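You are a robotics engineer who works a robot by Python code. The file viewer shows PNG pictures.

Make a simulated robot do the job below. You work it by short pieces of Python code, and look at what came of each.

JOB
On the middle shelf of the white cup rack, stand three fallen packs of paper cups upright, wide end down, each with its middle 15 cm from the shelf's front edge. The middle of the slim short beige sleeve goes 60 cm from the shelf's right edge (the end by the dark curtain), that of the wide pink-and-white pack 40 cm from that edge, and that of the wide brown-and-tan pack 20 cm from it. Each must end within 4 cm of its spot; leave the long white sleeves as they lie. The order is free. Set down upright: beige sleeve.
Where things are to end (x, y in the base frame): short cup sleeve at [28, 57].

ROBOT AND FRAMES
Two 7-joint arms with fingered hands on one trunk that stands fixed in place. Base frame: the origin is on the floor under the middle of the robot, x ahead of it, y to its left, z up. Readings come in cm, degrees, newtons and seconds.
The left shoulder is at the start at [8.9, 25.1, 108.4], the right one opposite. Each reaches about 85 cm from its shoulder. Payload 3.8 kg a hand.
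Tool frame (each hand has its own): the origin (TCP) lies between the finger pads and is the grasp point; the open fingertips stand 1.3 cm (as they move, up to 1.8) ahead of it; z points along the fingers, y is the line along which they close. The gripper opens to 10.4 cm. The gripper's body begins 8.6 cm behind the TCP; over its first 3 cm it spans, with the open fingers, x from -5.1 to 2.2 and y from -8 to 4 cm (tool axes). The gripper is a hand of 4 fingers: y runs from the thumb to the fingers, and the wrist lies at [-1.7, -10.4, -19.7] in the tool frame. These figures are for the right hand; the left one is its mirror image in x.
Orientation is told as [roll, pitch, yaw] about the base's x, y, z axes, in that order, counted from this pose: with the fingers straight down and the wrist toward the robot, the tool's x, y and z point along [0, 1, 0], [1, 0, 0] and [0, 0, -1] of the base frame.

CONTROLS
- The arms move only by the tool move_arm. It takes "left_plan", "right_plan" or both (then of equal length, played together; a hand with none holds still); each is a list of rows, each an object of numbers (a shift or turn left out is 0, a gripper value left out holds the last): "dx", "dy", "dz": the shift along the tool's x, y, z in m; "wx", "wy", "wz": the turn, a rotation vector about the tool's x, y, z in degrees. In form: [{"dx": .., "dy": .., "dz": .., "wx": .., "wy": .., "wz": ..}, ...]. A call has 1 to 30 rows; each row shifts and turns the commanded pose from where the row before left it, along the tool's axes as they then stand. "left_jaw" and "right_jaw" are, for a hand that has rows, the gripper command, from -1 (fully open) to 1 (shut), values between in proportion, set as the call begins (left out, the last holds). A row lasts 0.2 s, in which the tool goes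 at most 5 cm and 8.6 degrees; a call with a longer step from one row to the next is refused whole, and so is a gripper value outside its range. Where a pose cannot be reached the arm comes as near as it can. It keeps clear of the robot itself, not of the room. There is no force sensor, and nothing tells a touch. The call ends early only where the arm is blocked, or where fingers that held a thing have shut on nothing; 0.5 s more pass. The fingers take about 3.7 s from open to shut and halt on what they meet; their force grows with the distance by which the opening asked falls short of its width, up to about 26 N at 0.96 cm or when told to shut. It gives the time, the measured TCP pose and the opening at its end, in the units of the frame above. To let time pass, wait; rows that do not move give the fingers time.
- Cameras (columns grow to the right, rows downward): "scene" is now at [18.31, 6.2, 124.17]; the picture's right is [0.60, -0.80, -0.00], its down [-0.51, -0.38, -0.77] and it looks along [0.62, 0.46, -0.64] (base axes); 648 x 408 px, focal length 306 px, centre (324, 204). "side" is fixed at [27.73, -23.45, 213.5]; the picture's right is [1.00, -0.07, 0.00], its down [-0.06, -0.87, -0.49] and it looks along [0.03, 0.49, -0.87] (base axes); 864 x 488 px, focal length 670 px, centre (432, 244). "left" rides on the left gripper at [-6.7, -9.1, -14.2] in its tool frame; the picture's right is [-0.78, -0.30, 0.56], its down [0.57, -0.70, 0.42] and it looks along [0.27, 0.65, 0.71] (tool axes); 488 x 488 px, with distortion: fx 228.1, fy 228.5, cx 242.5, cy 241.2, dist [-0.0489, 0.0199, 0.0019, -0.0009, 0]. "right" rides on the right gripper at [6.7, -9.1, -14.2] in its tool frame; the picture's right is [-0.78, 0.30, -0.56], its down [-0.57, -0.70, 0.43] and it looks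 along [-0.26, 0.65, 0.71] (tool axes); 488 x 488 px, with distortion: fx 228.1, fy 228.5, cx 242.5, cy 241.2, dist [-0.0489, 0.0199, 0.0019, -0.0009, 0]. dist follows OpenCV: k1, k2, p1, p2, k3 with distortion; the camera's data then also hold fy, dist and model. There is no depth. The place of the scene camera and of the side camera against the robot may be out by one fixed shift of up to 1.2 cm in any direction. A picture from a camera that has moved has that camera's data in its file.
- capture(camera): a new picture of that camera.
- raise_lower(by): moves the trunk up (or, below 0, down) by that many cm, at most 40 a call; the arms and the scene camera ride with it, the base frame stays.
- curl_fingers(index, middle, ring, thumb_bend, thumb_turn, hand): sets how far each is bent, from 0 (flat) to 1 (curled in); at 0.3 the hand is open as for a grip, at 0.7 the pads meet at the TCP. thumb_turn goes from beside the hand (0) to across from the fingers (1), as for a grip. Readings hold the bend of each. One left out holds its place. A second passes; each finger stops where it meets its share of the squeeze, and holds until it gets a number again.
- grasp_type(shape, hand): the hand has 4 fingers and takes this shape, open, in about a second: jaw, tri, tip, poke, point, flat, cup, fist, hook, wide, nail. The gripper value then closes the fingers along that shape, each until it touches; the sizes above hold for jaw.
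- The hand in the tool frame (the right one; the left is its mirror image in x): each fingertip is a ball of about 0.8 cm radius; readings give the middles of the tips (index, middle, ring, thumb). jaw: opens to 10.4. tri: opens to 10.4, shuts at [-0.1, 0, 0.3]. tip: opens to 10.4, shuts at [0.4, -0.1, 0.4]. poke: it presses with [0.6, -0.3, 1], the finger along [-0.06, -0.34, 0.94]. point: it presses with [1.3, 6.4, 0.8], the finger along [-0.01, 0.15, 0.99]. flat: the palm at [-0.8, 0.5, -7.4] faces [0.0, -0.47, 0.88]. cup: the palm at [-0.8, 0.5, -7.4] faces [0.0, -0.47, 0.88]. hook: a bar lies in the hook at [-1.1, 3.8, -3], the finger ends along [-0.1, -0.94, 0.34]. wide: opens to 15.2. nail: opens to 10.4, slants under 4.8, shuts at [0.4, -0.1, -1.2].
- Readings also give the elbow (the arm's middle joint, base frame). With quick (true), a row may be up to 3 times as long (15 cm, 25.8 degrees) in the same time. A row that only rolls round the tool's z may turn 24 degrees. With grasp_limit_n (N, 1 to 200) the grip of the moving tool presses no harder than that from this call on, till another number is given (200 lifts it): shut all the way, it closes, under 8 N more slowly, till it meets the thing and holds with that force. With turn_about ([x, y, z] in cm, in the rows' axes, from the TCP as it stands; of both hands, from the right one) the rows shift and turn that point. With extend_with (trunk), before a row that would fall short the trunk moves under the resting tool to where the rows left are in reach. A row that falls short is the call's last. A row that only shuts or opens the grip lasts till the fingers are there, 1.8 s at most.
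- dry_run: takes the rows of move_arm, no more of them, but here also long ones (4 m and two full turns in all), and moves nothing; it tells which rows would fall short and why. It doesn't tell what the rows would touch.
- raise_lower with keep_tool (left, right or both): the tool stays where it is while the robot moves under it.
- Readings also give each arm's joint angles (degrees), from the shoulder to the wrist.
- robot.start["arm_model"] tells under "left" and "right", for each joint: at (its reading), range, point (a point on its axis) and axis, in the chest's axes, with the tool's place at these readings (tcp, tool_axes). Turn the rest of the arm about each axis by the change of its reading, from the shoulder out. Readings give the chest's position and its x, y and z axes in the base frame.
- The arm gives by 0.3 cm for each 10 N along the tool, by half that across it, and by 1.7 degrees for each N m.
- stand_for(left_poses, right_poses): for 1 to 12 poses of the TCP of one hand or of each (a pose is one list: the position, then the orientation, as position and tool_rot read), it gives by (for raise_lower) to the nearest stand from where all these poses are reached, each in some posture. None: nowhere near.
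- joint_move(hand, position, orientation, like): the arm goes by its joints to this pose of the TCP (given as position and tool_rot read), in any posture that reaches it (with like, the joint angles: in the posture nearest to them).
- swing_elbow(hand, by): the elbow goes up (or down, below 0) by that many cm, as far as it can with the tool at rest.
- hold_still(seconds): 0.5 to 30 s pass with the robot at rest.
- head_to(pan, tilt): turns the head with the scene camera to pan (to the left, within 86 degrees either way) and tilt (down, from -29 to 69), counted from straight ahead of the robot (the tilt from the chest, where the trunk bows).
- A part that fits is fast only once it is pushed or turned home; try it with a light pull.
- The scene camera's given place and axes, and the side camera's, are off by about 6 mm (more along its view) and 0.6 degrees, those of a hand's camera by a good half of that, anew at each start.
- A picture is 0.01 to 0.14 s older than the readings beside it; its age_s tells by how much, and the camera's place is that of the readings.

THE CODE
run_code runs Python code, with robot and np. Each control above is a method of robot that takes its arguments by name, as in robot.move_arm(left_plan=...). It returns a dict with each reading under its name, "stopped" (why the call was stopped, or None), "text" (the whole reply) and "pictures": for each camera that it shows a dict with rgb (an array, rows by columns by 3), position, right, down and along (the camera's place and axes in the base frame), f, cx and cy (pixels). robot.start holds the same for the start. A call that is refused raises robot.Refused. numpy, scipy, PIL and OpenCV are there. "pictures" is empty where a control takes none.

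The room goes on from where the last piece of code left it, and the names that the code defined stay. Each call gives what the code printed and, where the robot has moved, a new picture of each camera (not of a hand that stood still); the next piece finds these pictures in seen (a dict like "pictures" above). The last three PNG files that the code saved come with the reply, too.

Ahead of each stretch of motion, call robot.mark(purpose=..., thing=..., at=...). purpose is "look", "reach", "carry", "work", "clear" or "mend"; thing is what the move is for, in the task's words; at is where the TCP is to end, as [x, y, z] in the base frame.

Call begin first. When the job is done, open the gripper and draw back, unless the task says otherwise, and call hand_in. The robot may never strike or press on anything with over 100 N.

Request:
begin()

```text
The code runs in /workdir/runs/start0.
time: 0.0
left_position: [37.98, 46.32, 108.63]
left_tool_rot: [-0.1, 0.0, -0.1]
left_width: 10.38
left_shape: jaw
left_bend: [0.3, 0.3, 0.3, 0.3, 0.98]
left_fingertips: [[-1.16, 5.89, 0.34], [1.06, 6.06, 0.33], [3.54, 6.0, 0.05], [0.01, -6.07, 0.06]]
left_joint angles: [14.6, 79.9, 49.4, 121.9, 91.0, -107.8, 25.3]
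left_elbow: [10.96, 57.17, 104.98]
right_position: [46.59, 9.4, 108.78]
right_tool_rot: [-0.1, 0.1, -0.1]
right_width: 10.35
right_shape: jaw
right_bend: [0.3, 0.3, 0.3, 0.3, 0.98]
right_fingertips: [[1.14, 5.93, 0.27], [-1.08, 6.01, 0.42], [-3.5, 5.91, 0.06], [0.0, -6.04, 0.06]]
right_joint angles: [128.8, -0.3, -80.6, 93.8, -98.5, 99.9, -87.5]
right_elbow: [36.94, -21.76, 124.04]
trunk travel left (down, up): [-23.7, 51.9]
chest position: [7.31, 0.15, 108.51]
chest axes: [[0.9821, 0.0, -0.1885], [-0.0004, 1.0, -0.0018], [0.1885, 0.0019, 0.9821]]
head pan, tilt: [36.9, 39.3]
at 0 s; pictures: scene, right, left, side
```

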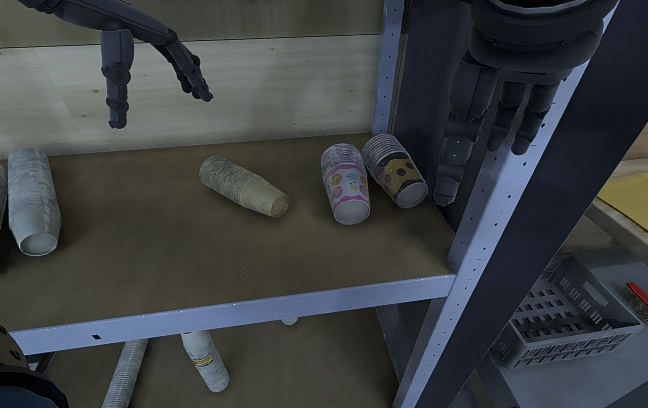

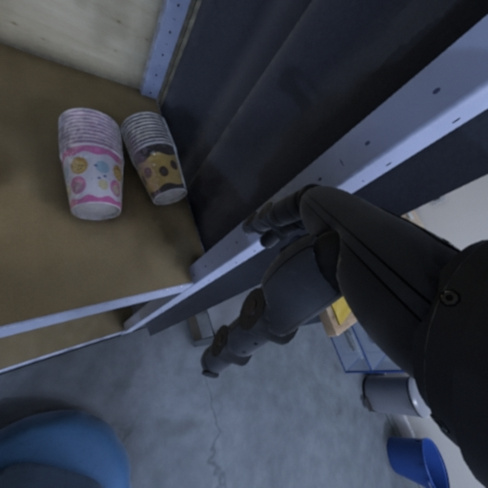

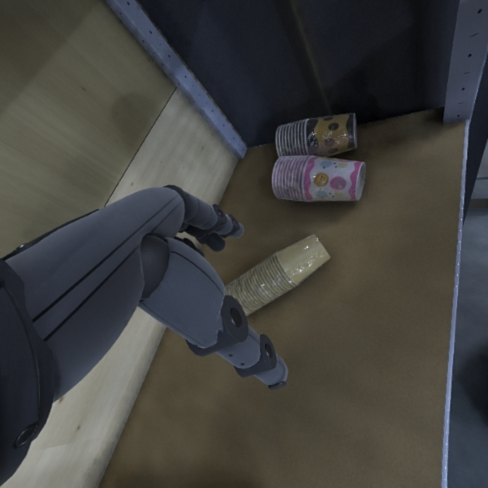

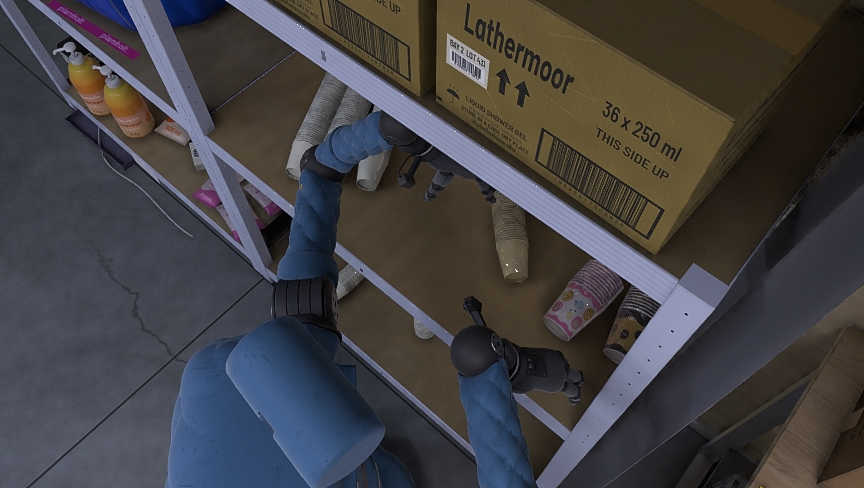

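```python
import numpy as np, cv2, os
from PIL import Image
st=robot.start
print(st.keys())
for k,p in st['pictures'].items():
    print(k,{a:(b if a!='rgb' else b.shape) for a,b in p.items()})
    Image.fromarray(p['rgb']).resize((p['rgb'].shape[1]*2,p['rgb'].shape[0]*2),Image.LANCZOS).save(f'{k}0.png')
print(st['arm_model'])
print(os.getcwd())
```

```text
dict_keys(['stopped', 'text', 'time', 'left_position', 'left_tool_rot', 'left_width', 'left_shape', 'left_bend', 'left_fingertips', 'left_joint angles', 'left_elbow', 'right_position', 'right_tool_rot', 'right_width', 'right_shape', 'right_bend', 'right_fingertips', 'right_joint angles', 'right_elbow', 'trunk travel left (down, up)', 'chest position', 'chest axes', 'head pan, tilt', 'pictures', 'arm_model'])
scene {'position': array([ 18.31,   6.2 , 124.17]), 'right': array([ 6.012e-01, -7.991e-01, -6.000e-04]), 'down': array([-0.5091, -0.3824, -0.7711]), 'along': array([ 0.616 ,  0.4639, -0.6367]), 'f': 305.5, 'cx': 324.0, 'cy': 204.0, 'age_s': 0.029, 'rgb': (408, 648, 3)}
right {'position': array([ 37.37,  16.18, 123.06]), 'right': array([ 0.2975, -0.7754,  0.557 ]), 'down': array([-0.7008, -0.5735, -0.4241]), 'along': array([ 0.6482, -0.2642, -0.7141]), 'f': 228.1, 'cx': 242.5, 'cy': 241.2, 'fy': 228.5, 'dist': array([-0.0489,  0.0199,  0.0019, -0.0009,  0.    ]), 'model': 'radial', 'age_s': 0.021, 'rgb': (488, 488, 3)}
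left {'position': array([ 28.58,  39.54, 122.94]), 'right': array([-0.2955, -0.7767, -0.5562]), 'down': array([-0.7023,  0.5714, -0.4247]), 'along': array([ 0.6476,  0.2651, -0.7144]), 'f': 228.1, 'cx': 242.5, 'cy': 241.2, 'fy': 228.5, 'dist': array([-0.0489,  0.0199,  0.0019, -0.0009,  0.    ]), 'model': 'radial', 'age_s': 0.032, 'rgb': (488, 488, 3)}
side {'position': array([ 27.73, -23.45, 213.5 ]), 'right': array([ 0.9978, -0.0657,  0.    ]), 'down': array([-0.0571, -0.8673, -0.4945]), 'along': array([ 0.0325,  0.4934, -0.8692]), 'f': 670.4, 'cx': 432.0, 'cy': 244.0, 'age_s': 0.025, 'rgb': (488, 864, 3)}
{'left': {'at': [14.61, 79.94, 49.38, 121.89, 91.04, -107.82, 25.32], 'range': [[-66.0, 170.0], [-23.0, 147.0], [-147.0, 147.0], [2.0, 144.0], [-164.0, 164.0], [-115.0, 115.0], [-172.0, 172.0]], 'point': [[1.61, 17.97, 0.07], [1.61, 24.87, 0.08], [2.04, 34.39, -1.53], [4.34, 57.01, -2.67], [8.45, 55.79, 6.33], [15.51, 47.52, 23.39], [19.6, 47.53, 19.71]], 'axis': [[0.0003, -1.0, -0.0018], [0.9668, -0.0001, 0.2556], [-0.0443, -0.9849, 0.1671], [0.8977, -0.1126, -0.4259], [-0.3487, 0.409, -0.8433], [-0.2854, -0.9033, -0.3201], [-0.7431, -0.0023, 0.6692]], 'slides': [False, False, False, False, False, False, False], 'tcp': [29.51, 45.89, 6.09], 'tool_axes': [[-0.0009, 1.0, 0.0025], [0.9816, 0.0004, 0.1907], [0.1907, 0.0026, -0.9816]]}, 'right': {'at': [128.75, -0.26, -80.59, 93.76, -98.54, 99.86, -87.45], 'range': [[-66.0, 170.0], [-23.0, 147.0], [-147.0, 147.0], [2.0, 144.0], [-164.0, 164.0], [-115.0, 115.0], [-172.0, 172.0]], 'point': [[1.63, -18.36, 0.01], [1.63, -25.26, -0.01], [9.15, -25.23, 6.07], [26.39, -22.22, 20.63], [27.16, -12.65, 23.32], [23.98, 7.26, 25.03], [28.06, 7.27, 21.35]], 'axis': [[0.0003, -1.0, -0.0018], [0.6286, 0.0016, -0.7777], [0.7777, 0.0038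, 0.6286], [-0.6195, -0.165, 0.7675], [-0.1574, 0.9839, 0.0845], [-0.6685, -0.0432, -0.7425], [0.7431, 0.0023, -0.6692]], 'slides': [False, False, False, False, False, False, False], 'tcp': [37.98, 8.99, 7.73], 'tool_axes': [[-0.0008, 1.0, 0.0025], [0.9816, 0.0003, 0.1908], [0.1908, 0.0026, -0.9816]]}}
/workdir/runs/start0
at 0 s; pictures: right0.png, left0.png, side0.png
```

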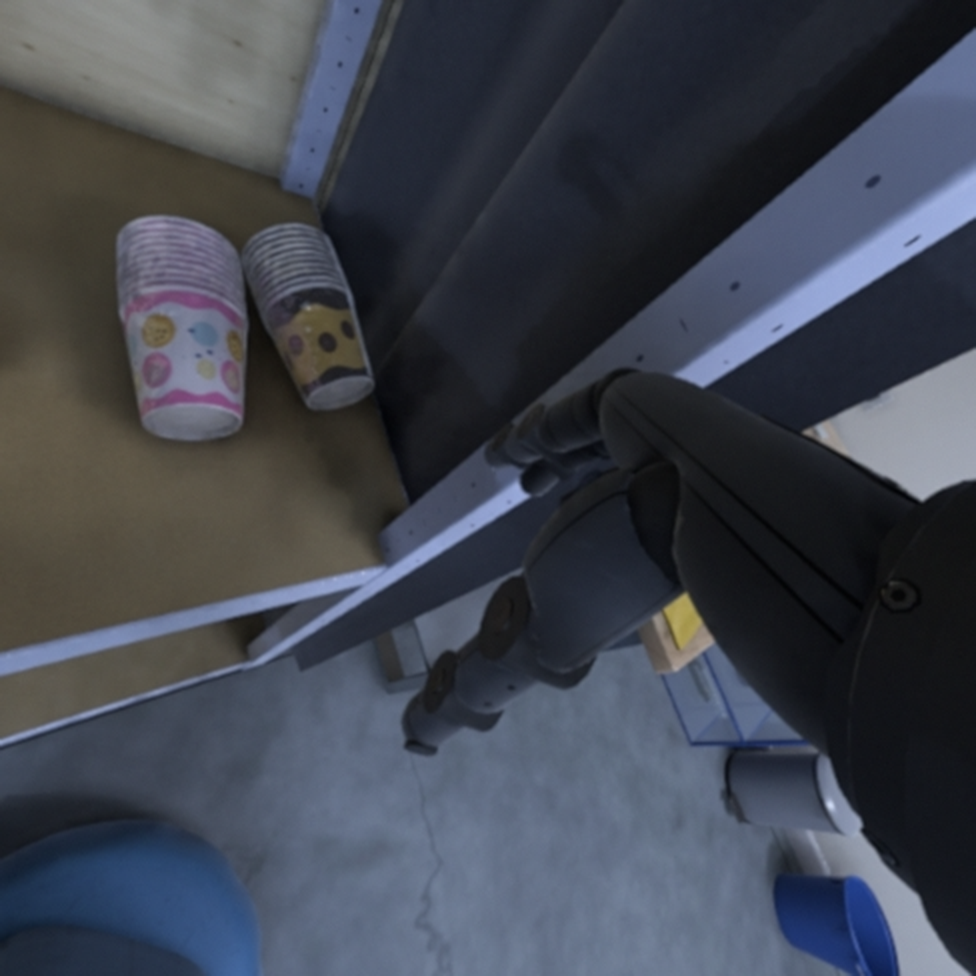

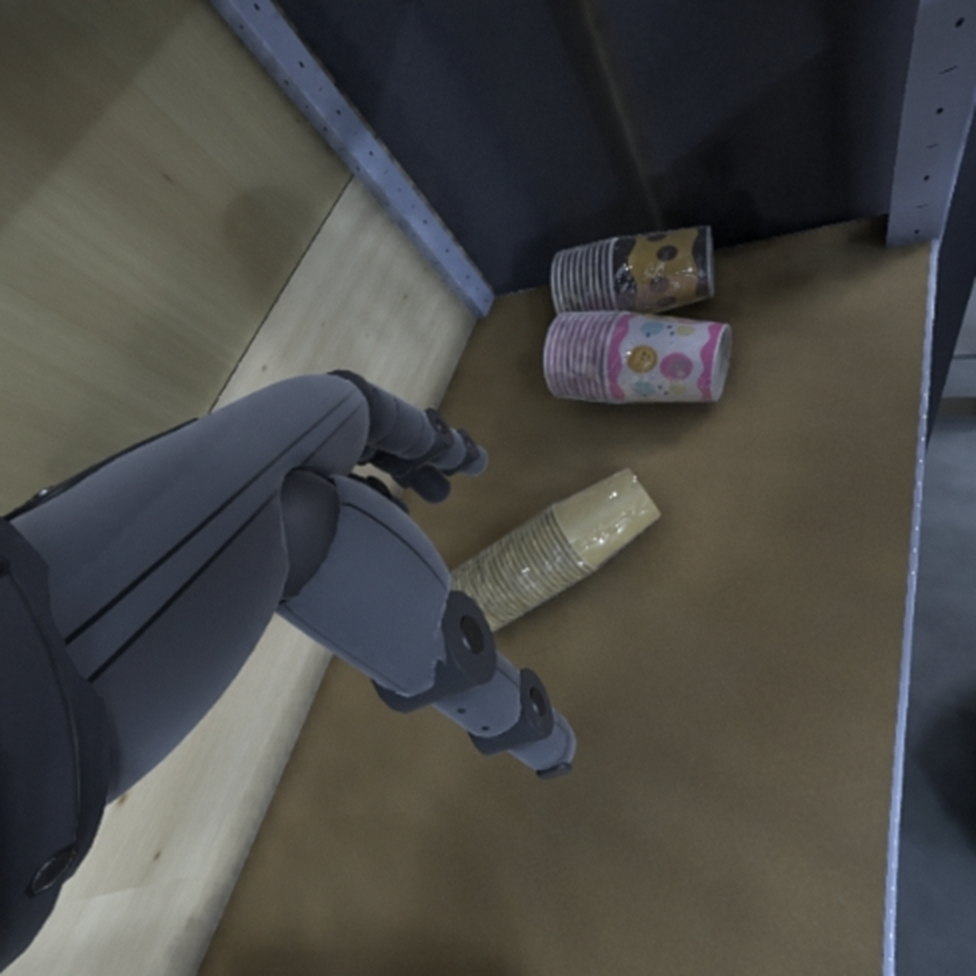

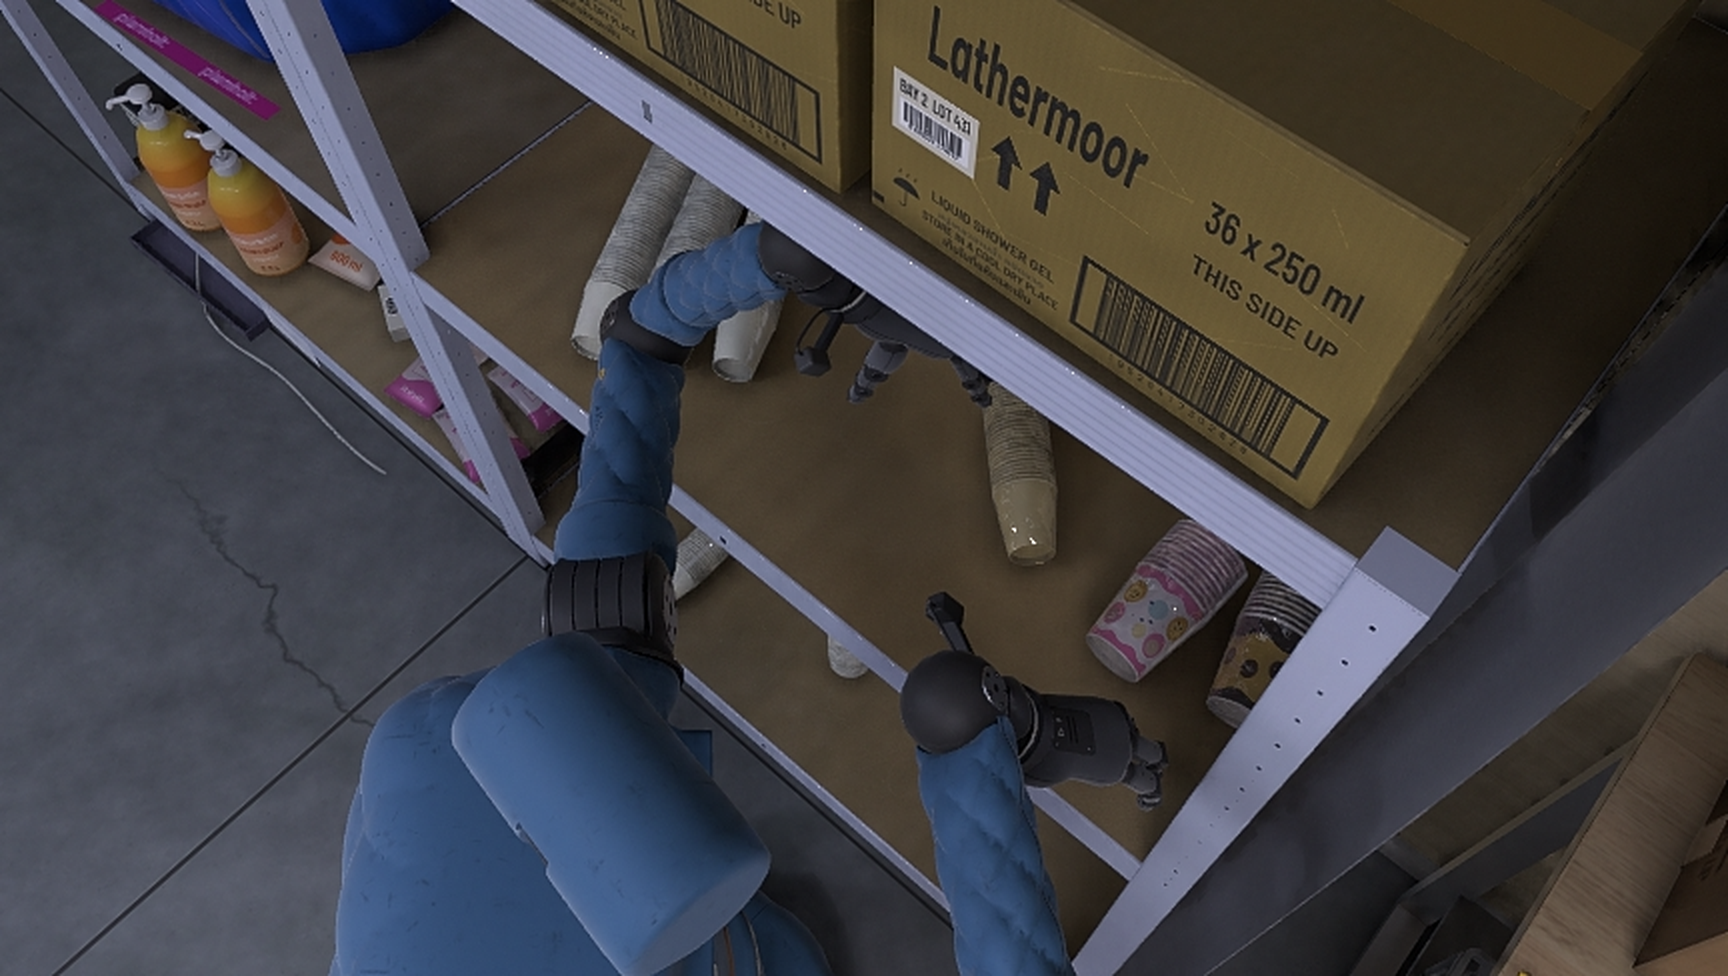

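```python
from scipy.spatial.transform import Rotation as Rot
np.set_printoptions(precision=2,suppress=True,linewidth=160)
P0=st['pictures']
def Kof(p): return np.array([[p['f'],0,p['cx']],[0,p.get('fy',p['f']),p['cy']],[0,0,1.]])
def ray(p,u,v):
    if 'dist' in p and p['dist'] is not None:
        x,y=cv2.undistortPointsIter(np.array([[[u,v]]],float),Kof(p),np.array(p['dist']),None,None,(3,50,1e-8))[0,0]
    else:
        x=(u-p['cx'])/p['f'];y=(v-p['cy'])/p['f']
    d=x*np.array(p['right'])+y*np.array(p['down'])+np.array(p['along'])
    return np.array(p['position'],float),d/np.linalg.norm(d)
def proj(p,X):
    X=np.atleast_2d(np.array(X,float))-p['position']
    c=np.stack([X@p['right'],X@p['down'],X@p['along']],1)
    d=np.array(p['dist']) if 'dist' in p else np.zeros(5)
    uv,_=cv2.projectPoints(c,np.zeros(3),np.zeros(3),Kof(p),d)
    uv=uv[:,0]; uv[c[:,2]<0.5]=np.nan
    return uv
def tri(obs):
    A=np.zeros((3,3));b=np.zeros(3);rs=[]
    for p,u,v in obs:
        o,d=ray(p,u,v);M=np.eye(3)-np.outer(d,d);A+=M;b+=M@o;rs.append((o,M))
    X=np.linalg.solve(A,b)
    return X,[round(float(np.linalg.norm(M@(X-o))),2) for o,M in rs]
def onz(p,u,v,z):
    o,d=ray(p,u,v);return o+d*(z-o[2])/d[2]
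def crop(p,x0,y0,x1,y1,s,name,pts=None,gain=1.0,grid=True):
    im=Image.fromarray(np.clip(p['rgb'].astype(float)*gain,0,255).astype(np.uint8)).crop((x0,y0,x1,y1)).resize(((x1-x0)*s,(y1-y0)*s),Image.BICUBIC)
    a=np.array(im)
    if grid:
        stp=10 if (x1-x0)<200 else (20 if (x1-x0)<400 else 50)
        for x in range((x0//stp+1)*stp,x1,stp):
            X=int((x+.5-x0)*s);cv2.line(a,(X,0),(X,8),(255,255,0),1);cv2.putText(a,str(x),(X-12,20),0,0.38,(255,255,0),1)
            for y in range((y0//stp+1)*stp,y1,stp): cv2.circle(a,(X,int((y+.5-y0)*s)),1,(255,255,0),-1)
        for y in range((y0//stp+1)*stp,y1,stp):
            Y=int((y+.5-y0)*s);cv2.line(a,(0,Y),(8,Y),(255,255,0),1);cv2.putText(a,str(y),(10,Y+4),0,0.38,(255,255,0),1)
    if pts is not None:
        for uv in proj(p,pts):
            if np.isfinite(uv).all() and abs(uv).max()<5000: cv2.circle(a,(int((uv[0]+.5-x0)*s),int((uv[1]+.5-y0)*s)),1,(0,255,0),-1)
    Image.fromarray(a).save(name)
crop(P0['scene'],0,0,648,408,2,'a.png',gain=1.4)
crop(P0['scene'],180,110,480,320,4,'b.png',gain=1.5)
crop(P0['left'],210,80,488,330,4,'c.png',gain=1.4)
```

```text
at 0 s; pictures: a.png, b.png, c.png
```

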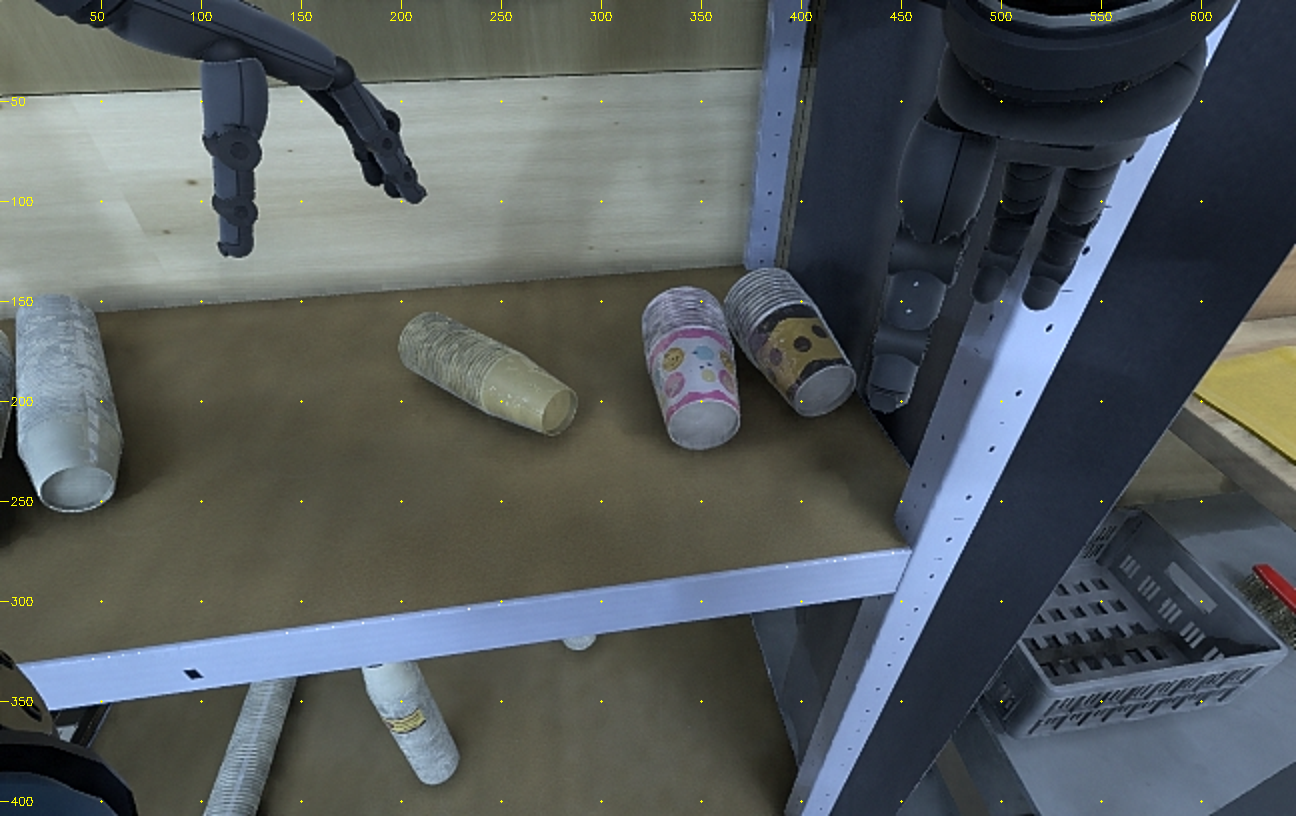

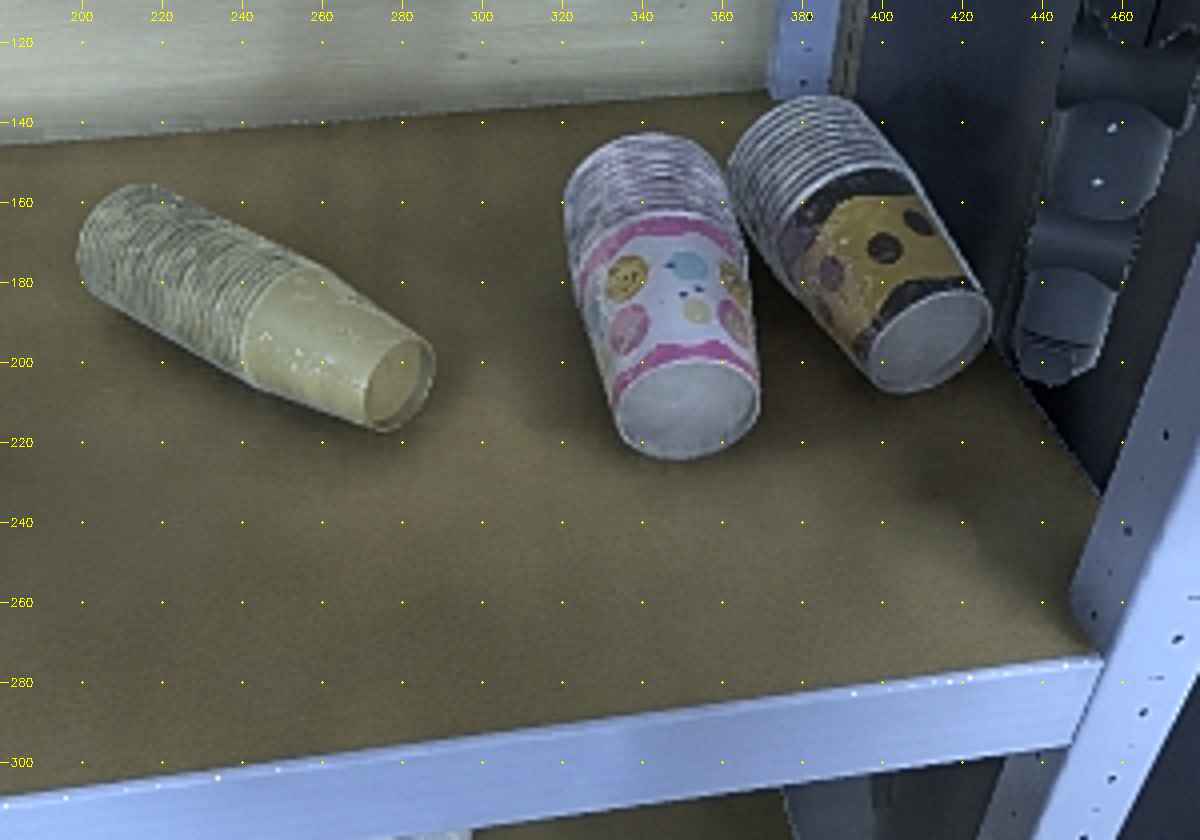

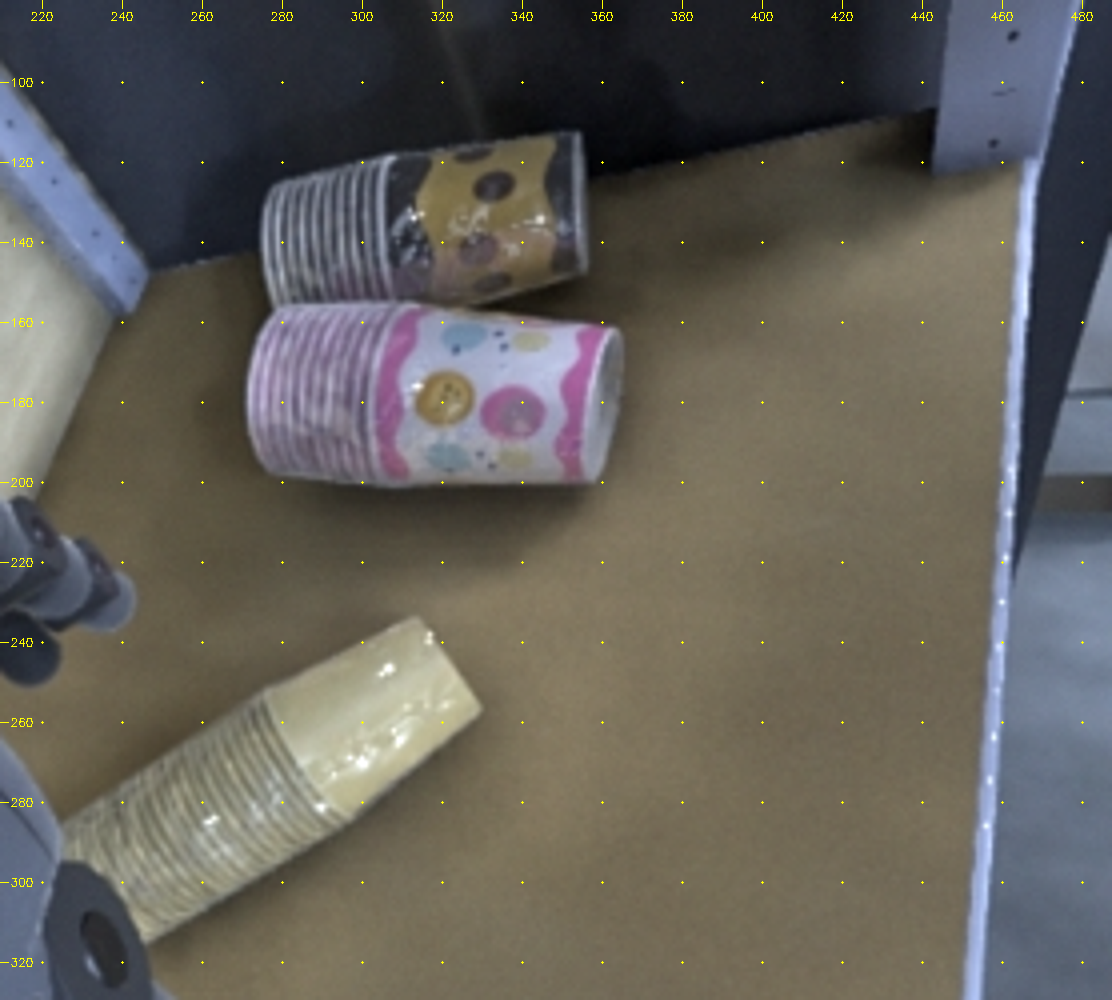

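```python
crop(P0['right'],0,60,260,340,4,'a.png',gain=1.5)
crop(P0['side'],460,170,740,488,4,'b.png',gain=1.5)
S,L,R_,D=P0['scene'],P0['left'],P0['right'],P0['side']
print('post inner-back bottom',tri([(S,447,261),(L,443,122.5),(R_,189,269)]))
print('front corner',tri([(S,455,273.5),(L,466,119.5),(R_,193,283),(D,571,432)]))
print('back post',tri([(S,372,132),(L,241,157.5),(R_,141,94)]))
print('pink end',tri([(S,351.3,211.8),(L,361,181),(R_,96,211)]))
print('pink smiley',tri([(S,336.3,179),(L,320.5,179),(R_,79,165),(D,567,296)]))
print('brown dot',tri([(S,400.5,171.3),(L,333,126),(R_,163.5,171)]))
print('beige end',tri([(S,279.3,205.3),(L,322,245),(D,515,276)]))
```

```text
post inner-back bottom (array([58.84,  9.66, 83.26]), [0.48, 0.12, 0.4])
front corner (array([56.84,  7.5 , 83.05]), [0.45, 0.12, 0.43, 0.37])
back post (array([92.75, 43.69, 83.74]), [0.83, 0.08, 0.83])
pink end (array([56.16, 27.65, 86.9 ]), [0.57, 0.23, 0.62])
pink smiley (array([58.93, 32.93, 90.49]), [0.72, 0.0, 0.67, 0.4])
brown dot (array([68.38, 24.22, 90.79]), [0.59, 0.09, 0.61])
beige end (array([49.31, 39.71, 86.89]), [0.43, 0.2, 0.26])
at 0 s; pictures: a.png, b.png
```

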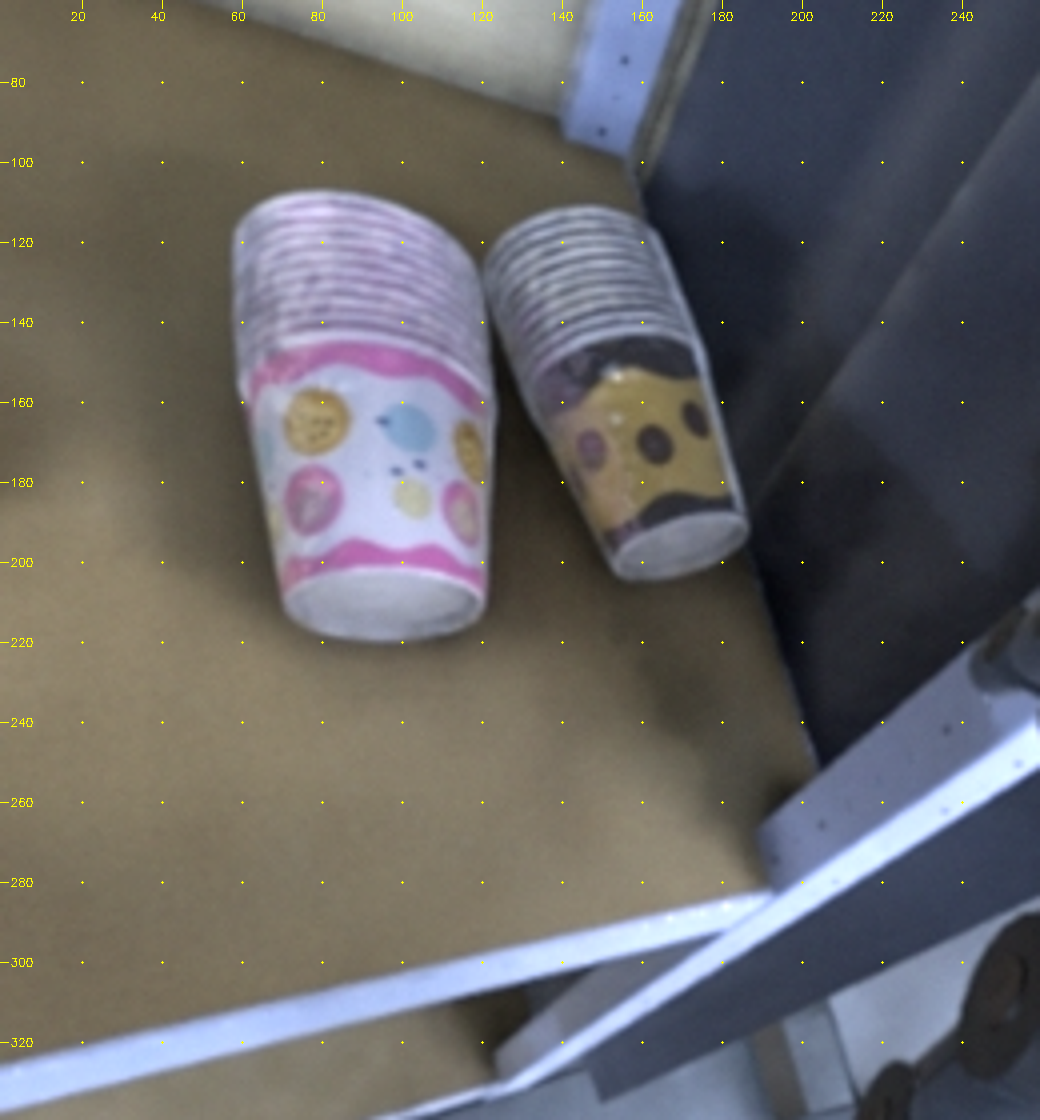

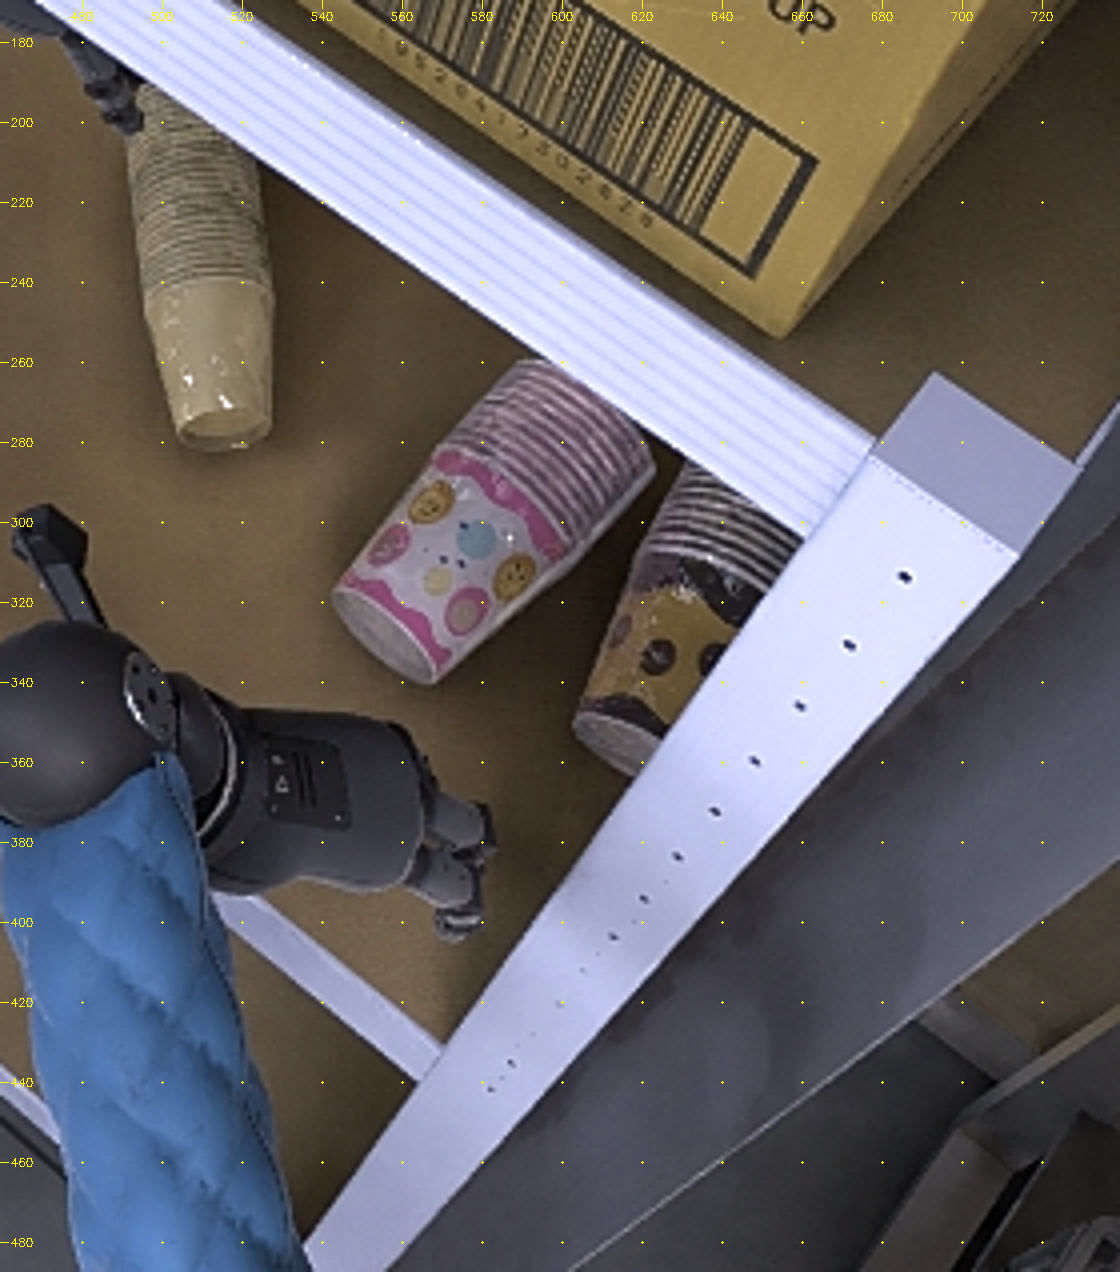

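```python
from scipy.optimize import least_squares
R0=np.array([[0,1,0],[1,0,0],[0,0,-1.]]).T
def Rtool(rpy): return Rot.from_euler('xyz',rpy,degrees=True).as_matrix()@R0
def rpy_of(R): return Rot.from_matrix(R@R0.T).as_euler('xyz',degrees=True)
def tips(r,h): return np.array(r[h+'_position'])+np.array(r[h+'_fingertips'])@Rtool(r[h+'_tool_rot']).T
print(tips(st,'left'),tips(st,'right'))
for k in P0: print(k,proj(P0[k],np.vstack([tips(st,'left'),tips(st,'right')])).round(1).tolist())
corr={
'postib':{'scene':(447,261),'left':(443,122.5),'right':(189,269)},
'fc':{'scene':(455,273.5),'left':(466,119.5),'right':(193,283),'side':(571,432)},
'bp':{'scene':(372,133),'left':(241,157.5),'right':(141,94)},
'pend':{'scene':(351.3,211.8),'left':(360.5,181),'right':(96,210.5),'side':(556.3,328.5)},
'smile':{'scene':(336.3,179),'left':(320.5,179),'right':(78.7,165),'side':(567.3,295)},
'smile2':{'scene':(362.5,178.5),'right':(117,171.5),'side':(588,313.5)},
'pinkdot':{'scene':(336.7,191.5),'left':(337.7,182.5),'right':(78,184.5),'side':(556.8,305.8)},
'blue':{'scene':(351.5,175.8),'left':(325.7,163.5),'right':(102.3,166.3),'side':(578.7,304.3)},
'yel':{'scene':(353.7,187.3),'left':(342,164.7),'right':(102.7,184),'side':(568.8,314.5)},
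'bdot':{'scene':(400.5,171.3),'left':(333,126),'right':(163.2,170.5),'side':(623.8,333.7)},
'bdot2':{'scene':(387.3,177.5),'left':(329,141.7),'right':(147.7,172),'side':(614.7,327)},
'bend':{'scene':(412,194.5),'left':(355,130),'right':(169.3,195.7)},
'send':{'scene':(279.3,205.3),'left':(322,245),'side':(515.3,276.3)},
}
cams=list(P0)
def adj(p,x):
    q=dict(p);Rm=Rot.from_rotvec(np.radians(x[3:6])).as_matrix()
    q['position']=np.array(p['position'])+x[:3]
    for k in('right','down','along'): q[k]=Rm@np.array(p[k])
    return q
names=list(corr)
X0=np.array([tri([(P0[c],*uv) for c,uv in corr[n].items()])[0] for n in names])
sig={'scene':[.7]*3+[.45]*3,'side':[.7]*3+[.45]*3,'left':[.25]*3+[.3]*3,'right':[.25]*3+[.3]*3}
def res(x):
    cs={c:adj(P0[c],x[6*i:6*i+6]) for i,c in enumerate(cams)}
    X=x[24:].reshape(-1,3);r=[]
    for n,Xn in zip(names,X):
        for c,uv in corr[n].items(): r+=list((proj(cs[c],Xn)[0]-uv)/0.6)
    for i,c in enumerate(cams): r+=list(x[6*i:6*i+6]/sig[c])
    r+=[(X[0,2]-X[1,2])/.2,(X[0,2]-X[2,2])/.2]
    return np.array(r)
sol=least_squares(res,np.r_[np.zeros(24),X0.ravel()],loss='soft_l1')
print(sol.cost,sol.x[:24].reshape(4,6))
for n,X in zip(names,sol.x[24:].reshape(-1,3)): print(n,X)
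C0={c:adj(P0[c],sol.x[6*i:6*i+6]) for i,c in enumerate(cams)}
for k in P0: print(k,proj(C0[k],np.vstack([tips(st,'left'),tips(st,'right')])).round(1).tolist())
crop(C0['scene'],80,0,580,230,3,'a.png',gain=2,pts=np.vstack([tips(st,'left'),tips(st,'right')]),grid=False)
```

```text
[[ 43.87  45.15 108.29]
 [ 44.04  47.37 108.3 ]
 [ 43.99  49.85 108.57]
 [ 31.91  46.34 108.57]] [[ 52.52  10.53 108.5 ]
 [ 52.6    8.31 108.35]
 [ 52.49   5.89 108.72]
 [ 40.55   9.41 108.73]]
scene [[214.5, 95.1], [205.9, 91.4], [194.9, 86.2], [126.4, 119.3], [482.2, 139.4], [503.8, 146.4], [530.7, 150.7], [456.0, 196.1]]
right [[-7683.7, -3863.1], [-14761.1, -7798.2], [-41585.9, -22896.9], [nan, nan], [250.7, 228.6], [267.3, 242.0], [287.4, 255.1], [213.8, 365.4]]
left [[234.9, 227.5], [217.2, 239.5], [197.2, 252.9], [269.8, 362.8], [569.1, -137.7], [630.0, -195.9], [748.6, -320.9], [2257.4, -1179.2]]
side [[493.8, 199.3], [493.4, 189.4], [491.8, 177.9], [429.8, 196.7], [570.6, 373.6], [573.2, 387.1], [575.6, 401.3], [498.2, 384.5]]
10.86731937208611 [[ 0.37 -0.25 -0.1   0.15 -0.06 -0.61]
 [-0.44 -0.07 -0.04 -0.07 -0.04  0.27]
 [ 0.22  0.09  0.05 -0.    0.08 -0.01]
 [ 0.1   0.1   0.04  0.02 -0.13  0.12]]
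postib [59.13  9.38 82.91]
fc [57.02  7.39 82.95]
bp [94.02 43.81 82.91]
pend [56.57 27.56 86.55]
smile [59.24 32.97 90.34]
smile2 [62.76 29.05 90.  ]
pinkdot [56.9  31.15 89.5 ]
blue [60.99 30.57 91.05]
yel [58.81 28.71 90.45]
bdot [68.94 24.08 90.38]
bdot2 [67.99 26.25 88.55]
bend [67.95 20.62 86.78]
send [49.85 39.7  86.68]
scene [[207.8, 96.1], [199.2, 92.5], [188.2, 87.3], [118.2, 120.9], [475.8, 139.0], [497.3, 145.8], [524.0, 149.9], [449.2, 196.0]]
right [[-6259.1, -3250.2], [-11775.9, -6422.5], [-31841.9, -18088.4], [nan, nan], [251.9, 225.6], [268.3, 239.1], [288.1, 252.1], [215.6, 358.3]]
left [[236.3, 228.5], [218.4, 240.6], [198.3, 254.0], [272.4, 365.5], [575.3, -141.3], [638.1, -201.3], [761.5, -330.7], [2382.2, -1252.0]]
side [[492.8, 200.3], [492.4, 190.5], [490.8, 178.9], [428.8, 197.5], [569.0, 375.0], [571.6, 388.5], [573.9, 402.7], [496.6, 385.7]]
at 0 s; pictures: a.png
```

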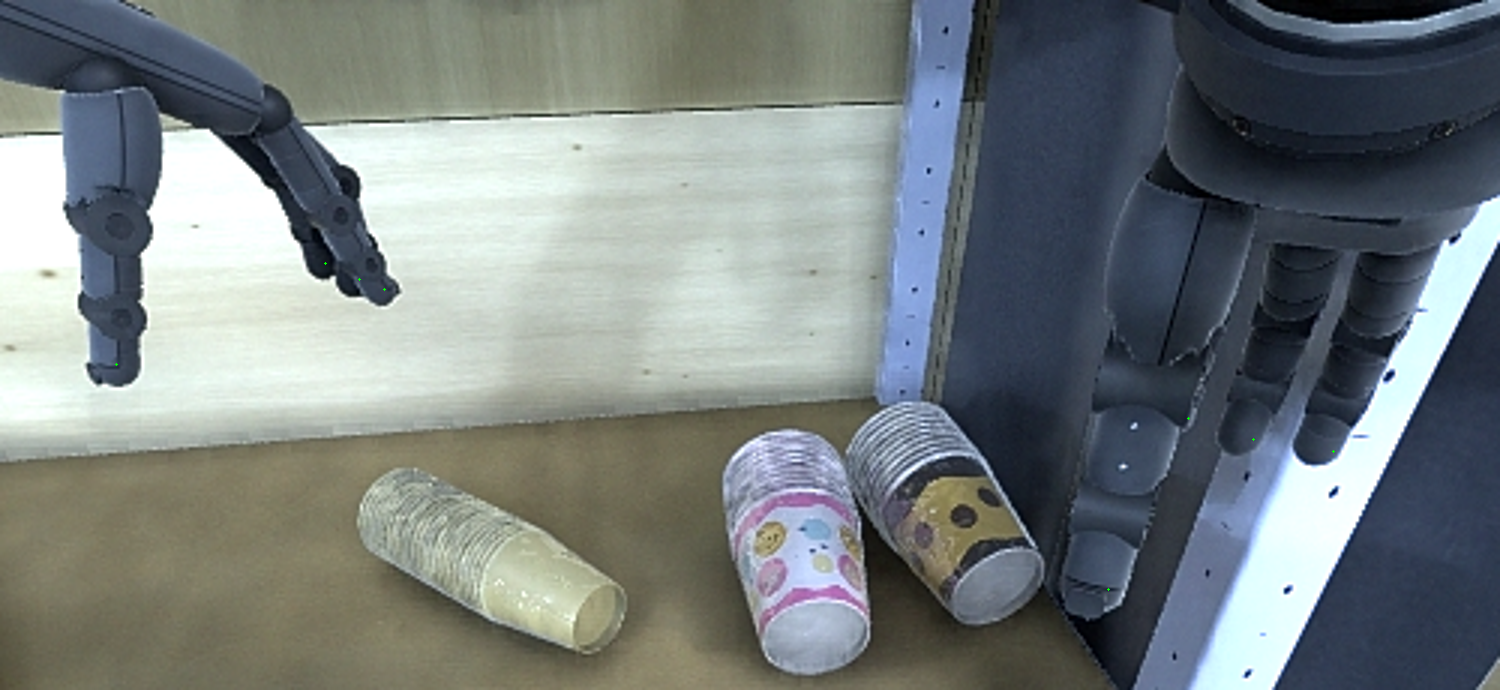

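```python
TL,TR=tips(st,'left'),tips(st,'right')
ft=[('scene',TL[3],(118,122)),('scene',TL[0],(207,96.5)),('scene',TR[3],(444,198)),('scene',TR[1],(493.5,144.5)),('scene',TR[2],(520,148))]
def res2(x):
    cs={c:adj(P0[c],x[6*i:6*i+6]) for i,c in enumerate(cams)}
    r=list(res(x))
    for c,X,uv in ft: r+=list((proj(cs[c],X)[0]-uv)/2)
    return np.array(r)
sol=least_squares(res2,sol.x,loss='soft_l1')
print(sol.cost,sol.x[:24].reshape(4,6))
CA={c:sol.x[6*i:6*i+6] for i,c in enumerate(cams)}
C0={c:adj(P0[c],CA[c]) for c in cams}
PT=dict(zip(names,sol.x[24:].reshape(-1,3)));print(PT)
ZS=np.mean([PT[k][2] for k in('postib','fc','bp')]);print(ZS)
S,L,R_,D=C0['scene'],C0['left'],C0['right'],C0['side']
fe=np.array([onz(S,20,329.5,ZS),onz(S,180,308.5,ZS),onz(S,300,293.3,ZS),onz(S,450,273.7,ZS),onz(L,464.5,130,ZS),onz(L,450.5,325,ZS),onz(L,441.5,480,ZS),onz(R_,0,326,ZS),onz(R_,100,302.5,ZS),onz(D,523,393,ZS),onz(D,337,243,ZS),onz(D,210,138,ZS)])
print(fe)
c=fe.mean(0);d=np.linalg.svd(fe-c)[2][0];print(d,np.degrees(np.arctan2(d[1],d[0])))
if d[1]<0:d=-d
U=d.copy();U[2]=0;U/=np.linalg.norm(U);V=np.array([U[1],-U[0],0]);print(U,V,(fe-c)@V)
re=np.array([onz(L,442,106.5,ZS),onz(L,360,124,ZS),onz(L,250,147,ZS),onz(S,454,232,ZS),onz(S,430,199,ZS),onz(R_,204,250,ZS),onz(R_,188,197,ZS),onz(R_,160,108,ZS)])
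print((re-c)@U,(re-c)@V)
O=c+U*np.mean((re-c)@U);O[2]=0
def sh(X): X=np.array(X,float)-O;return np.stack([X@U,X@V,X[...,2]],-1)
def bs(u,v,z): return O+u*U+v*V+np.array([0,0,z])
print('O',O,'targets',bs(60,15,ZS),bs(40,15,ZS),bs(20,15,ZS), sh([28,57,ZS]))
for k in PT: print(k,sh(PT[k]))
print('back',sh(onz(S,180,145.5,ZS)),sh(onz(S,60,155,ZS)),sh(onz(S,370,132,ZS)))
def onv(p,u,v,vv):
    o,d=ray(p,u,v);t=(vv-(o-O)@V)/(d@V);return o+t*d
print('upper beam bottom',sh(onv(D,661,303,0)),sh(onv(D,480,177,0)),'top',sh(onv(D,678,279,0)),sh(onv(D,520,174.5,0)),'post top',sh(onv(D,677,284,0)),sh(onv(D,714,308,0)))
print('left post',sh(onz(D,208,136,ZS)))
print('white sleeve end',sh(tri([(S,38.5,244),(D,367,184)])[0]),sh(onz(S,30,160,ZS+4.5)))
```

```text
12.711431369917525 [[ 0.45 -0.66  0.02  0.29  0.09 -0.51]
 [-0.38 -0.19 -0.02 -0.13 -0.03  0.24]
 [ 0.26  0.02  0.06 -0.04  0.09 -0.05]
 [ 0.09 -0.05  0.25 -0.02 -0.15  0.08]]
{'postib': array([59.25,  9.17, 82.8 ]), 'fc': array([57.13,  7.18, 82.85]), 'bp': array([94.2 , 43.69, 82.81]), 'pend': array([56.7 , 27.42, 86.46]), 'smile': array([59.37, 32.84, 90.27]), 'smile2': array([62.89, 28.9 , 89.93]), 'pinkdot': array([57.03, 31.01, 89.42]), 'blue': array([61.13, 30.43, 90.98]), 'yel': array([58.94, 28.56, 90.37]), 'bdot': array([69.09, 23.91, 90.31]), 'bdot2': array([68.14, 26.09, 88.47]), 'bend': array([68.11, 20.44, 86.68]), 'send': array([49.95, 39.6 , 86.61])}
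82.82041142058243
[[ 10.77  53.97  82.82]
 [ 26.3   38.43  82.82]
 [ 39.07  25.52  82.82]
 [ 56.74   7.81  82.82]
 [ 55.46   8.93  82.82]
 [ 31.82  32.32  82.82]
 [ 20.06  43.89  82.82]
 [ 38.55  25.79  82.82]
 [ 46.14  18.39  82.82]
 [ 48.87  15.5   82.82]
 [ 11.66  52.36  82.82]
 [-19.75  84.21  82.82]]
[ 0.71 -0.71 -0.  ] -44.96969738547523
[-0.71  0.71  0.  ] [0.71 0.71 0.  ] [ 0.26  0.24  0.12  0.08 -0.03 -0.19 -0.31 -0.05  0.08 -0.04 -0.25  0.08]
[-42.21 -42.15 -42.27 -42.34 -42.01 -42.38 -42.53 -42.42] [ 3.32 17.72 50.18  9.2  19.51  6.31 19.71 48.24]
O [60.39  4.04  0.  ] targets [28.55 57.05 82.82] [42.7  42.92 82.82] [56.85 28.79 82.82] [60.35 14.57 82.82]
postib [ 4.43  2.82 82.8 ]
fc [ 4.52 -0.09 82.85]
bp [ 4.11 51.95 82.81]
pend [19.14 13.93 86.46]
smile [21.08 19.65 90.27]
smile2 [15.8  19.35 89.93]
pinkdot [21.45 16.71 89.42]
blue [18.13 19.19 90.98]
yel [18.36 16.32 90.37]
bdot [ 7.9  20.2  90.31]
bdot2 [10.11 21.07 88.47]
bend [ 6.13 17.06 86.68]
send [32.52 17.77 86.61]
back [59.13 53.12 82.82] [89.87 52.8  82.82] [ 4.64 52.68 82.82]
upper beam bottom [  4.93   0.   142.08] [ 32.3    0.   141.96] top [  4.95   0.   148.33] [ 26.58   0.   147.82] post top [  4.73   0.   147.39] [  0.22  -0.   147.59]
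left post [114.22   0.16  82.82]
white sleeve end [72.86 14.02 86.55] [89.2  42.6  87.32]
at 0 s; pictures: none, as the robot has not moved
```

```python
def pack_pts(x,n=60,rings=False):
    # x: narrow end centre (3, base), heading of narrow->wide (deg), pitch, L, Lc, r1, r2
    e=np.array(x[:3]);h,pt=np.radians(x[3:5]);Lx,Lc,r1,r2=x[5:9]
    a=np.array([np.cos(h)*np.cos(pt),np.sin(h)*np.cos(pt),np.sin(pt)])
    return pack_pts2(e,a,x[5:9],n)
def pack_pts2(e,a,dims,n=60):
    Lx,Lc,r1,r2=dims
    b=np.cross(a,[0,0,1.]) if abs(a[2])<.9 else np.cross(a,[1,0,0.]);b/=np.linalg.norm(b);c=np.cross(a,b)
    t=np.linspace(0,2*np.pi,n,endpoint=False);ci=np.outer(np.cos(t),b)+np.outer(np.sin(t),c)
    return np.vstack([e+r1*ci,e+a*Lc+r2*ci,e+a*Lx+r2*ci])
def sil_res(pts3,obs):
    r=[]
    for p,uvs in obs:
        uv=proj(p,pts3);uv=uv[np.isfinite(uv).all(1)]
        idx=cv2.convexHull(uv.astype(np.float32),returnPoints=False)[:,0];H=uv[idx]
        E=np.roll(H,-1,0)-H;N=np.stack([E[:,1],-E[:,0]],1);N/=np.linalg.norm(N,axis=1)[:,None]+1e-12
        if np.mean(np.sum(N*(H-H.mean(0)),1))<0:N=-N
        for q in uvs: r.append(np.max(np.sum(N*(np.array(q)-H),1)))
    return np.array(r)
def cv_(pts,x0,y0,s): return [(x/s+x0-.5,y/s+y0-.5) for x,y in pts]
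obsP={'pink':[(S,cv_([(563,205),(572,168),(605,142),(650,132),(695,139),(722,170),(742,220),(753,310),(761,395),(745,436),(680,460),(630,445),(612,412),(590,345),(570,275)],180,110,4)),
 (L,cv_([(247,405),(257,345),(283,305),(340,302),(400,302),(520,314),(610,324),(624,350),(618,420),(598,481),(500,484),(400,487),(330,482),(270,472),(252,445)],210,80,4)),
 (R_,cv_([(233,250),(250,213),(320,190),(400,205),(460,243),(484,290),(496,400),(491,510),(487,600),(450,630),(380,641),(310,630),(283,605),(262,500),(240,385)],0,60,4)),
 (D,cv_([(520,361),(480,400),(437,447),(385,520),(333,595),(345,635),(390,672),(432,683),(500,630),(570,570),(620,510),(655,465),(645,435)],460,170,4))],
'brown':[(S,cv_([(728,170),(745,132),(780,105),(825,96),(858,105),(910,168),(950,235),(985,295),(991,325),(965,368),(905,393),(875,382),(830,335),(780,275),(745,220)],180,110,4)),
 (L,cv_([(261,240),(272,188),(330,168),(390,153),(480,141),(578,131),(587,200),(587,272),(480,301),(268,290)],210,80,4)),
 (R_,cv_([(485,270),(505,235),(545,212),(600,206),(650,225),(680,285),(706,355),(730,450),(749,525),(720,560),(660,579),(620,576),(575,495),(530,405),(500,335)],0,60,4)),
 (D,cv_([(685,465),(660,505),(638,550),(605,635),(573,722),(590,752),(630,775)],460,170,4))],
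'beige':[(S,cv_([(78,250),(90,212),(120,188),(152,184),(230,223),(320,265),(375,302),(425,337),(436,365),(420,410),(382,433),(320,413),(250,386),(170,337),(95,287)],180,110,4)),
 (L,cv_([(418,616),(340,654),(265,690),(160,758),(70,820),(150,943),(250,885),(350,822),(420,763),(483,710),(452,662)],210,80,4)),
 (D,cv_([(127,160),(136,240),(146,315),(162,380),(178,437),(215,451),(255,445),(271,428),(274,360),(274,290),(266,220),(259,165)],460,170,4))]}
init={'pink':[56.7,27.4,86.5,50,5,16,9,3.6,4.7],'brown':[68.1,20.4,86.7,55,5,16,9,3.5,4.6],'beige':[50,39.6,86.6,88,0,20,8,2.5,3.6]}
PK={}
for k in obsP:
    s=least_squares(lambda x:np.r_[sil_res(pack_pts(x),obsP[k]),(x[6]-init[k][6])*.3],init[k],loss='soft_l1',diff_step=1e-4)
    PK[k]=s.x;print(k,s.x,np.abs(s.fun).mean(),'lowest',pack_pts(s.x).reshape(3,-1,3)[:,:,2].min(1),'\n',sh(pack_pts(s.x).reshape(3,-1,3).mean(1)))
allp=np.vstack([pack_pts(x) for x in PK.values()])
crop(S,180,110,480,320,4,'a.png',gain=1.5,pts=allp,grid=False)
crop(L,210,80,488,330,4,'b.png',gain=1.4,pts=allp,grid=False)
```

```text
pink [56.59 27.25 86.46 41.68  6.36 16.2   9.94  3.45  4.65] 0.2970985572202908 lowest [83.04 82.95 83.64] 
 [[19.1  13.73 86.46]
 [18.52 23.59 87.57]
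 [18.16 29.8  88.26]]
brown [68.19 20.28 86.47 53.61  6.45 16.16  9.79  3.43  4.6 ] 0.30788767633424496 lowest [83.07 83.   83.71] 
 [[ 5.96 17.   86.47]
 [ 7.41 26.62 87.57]
 [ 8.36 32.88 88.29]]
beige [50.04 39.57 86.42 88.92 -0.35 20.82  7.89  2.53  3.58] 0.2734899777484623 lowest [83.89 82.79 82.71] 
 [[32.44 17.82 86.42]
 [37.91 23.5  86.37]
 [46.87 32.82 86.29]]
at 0 s; pictures: a.png, b.png
```

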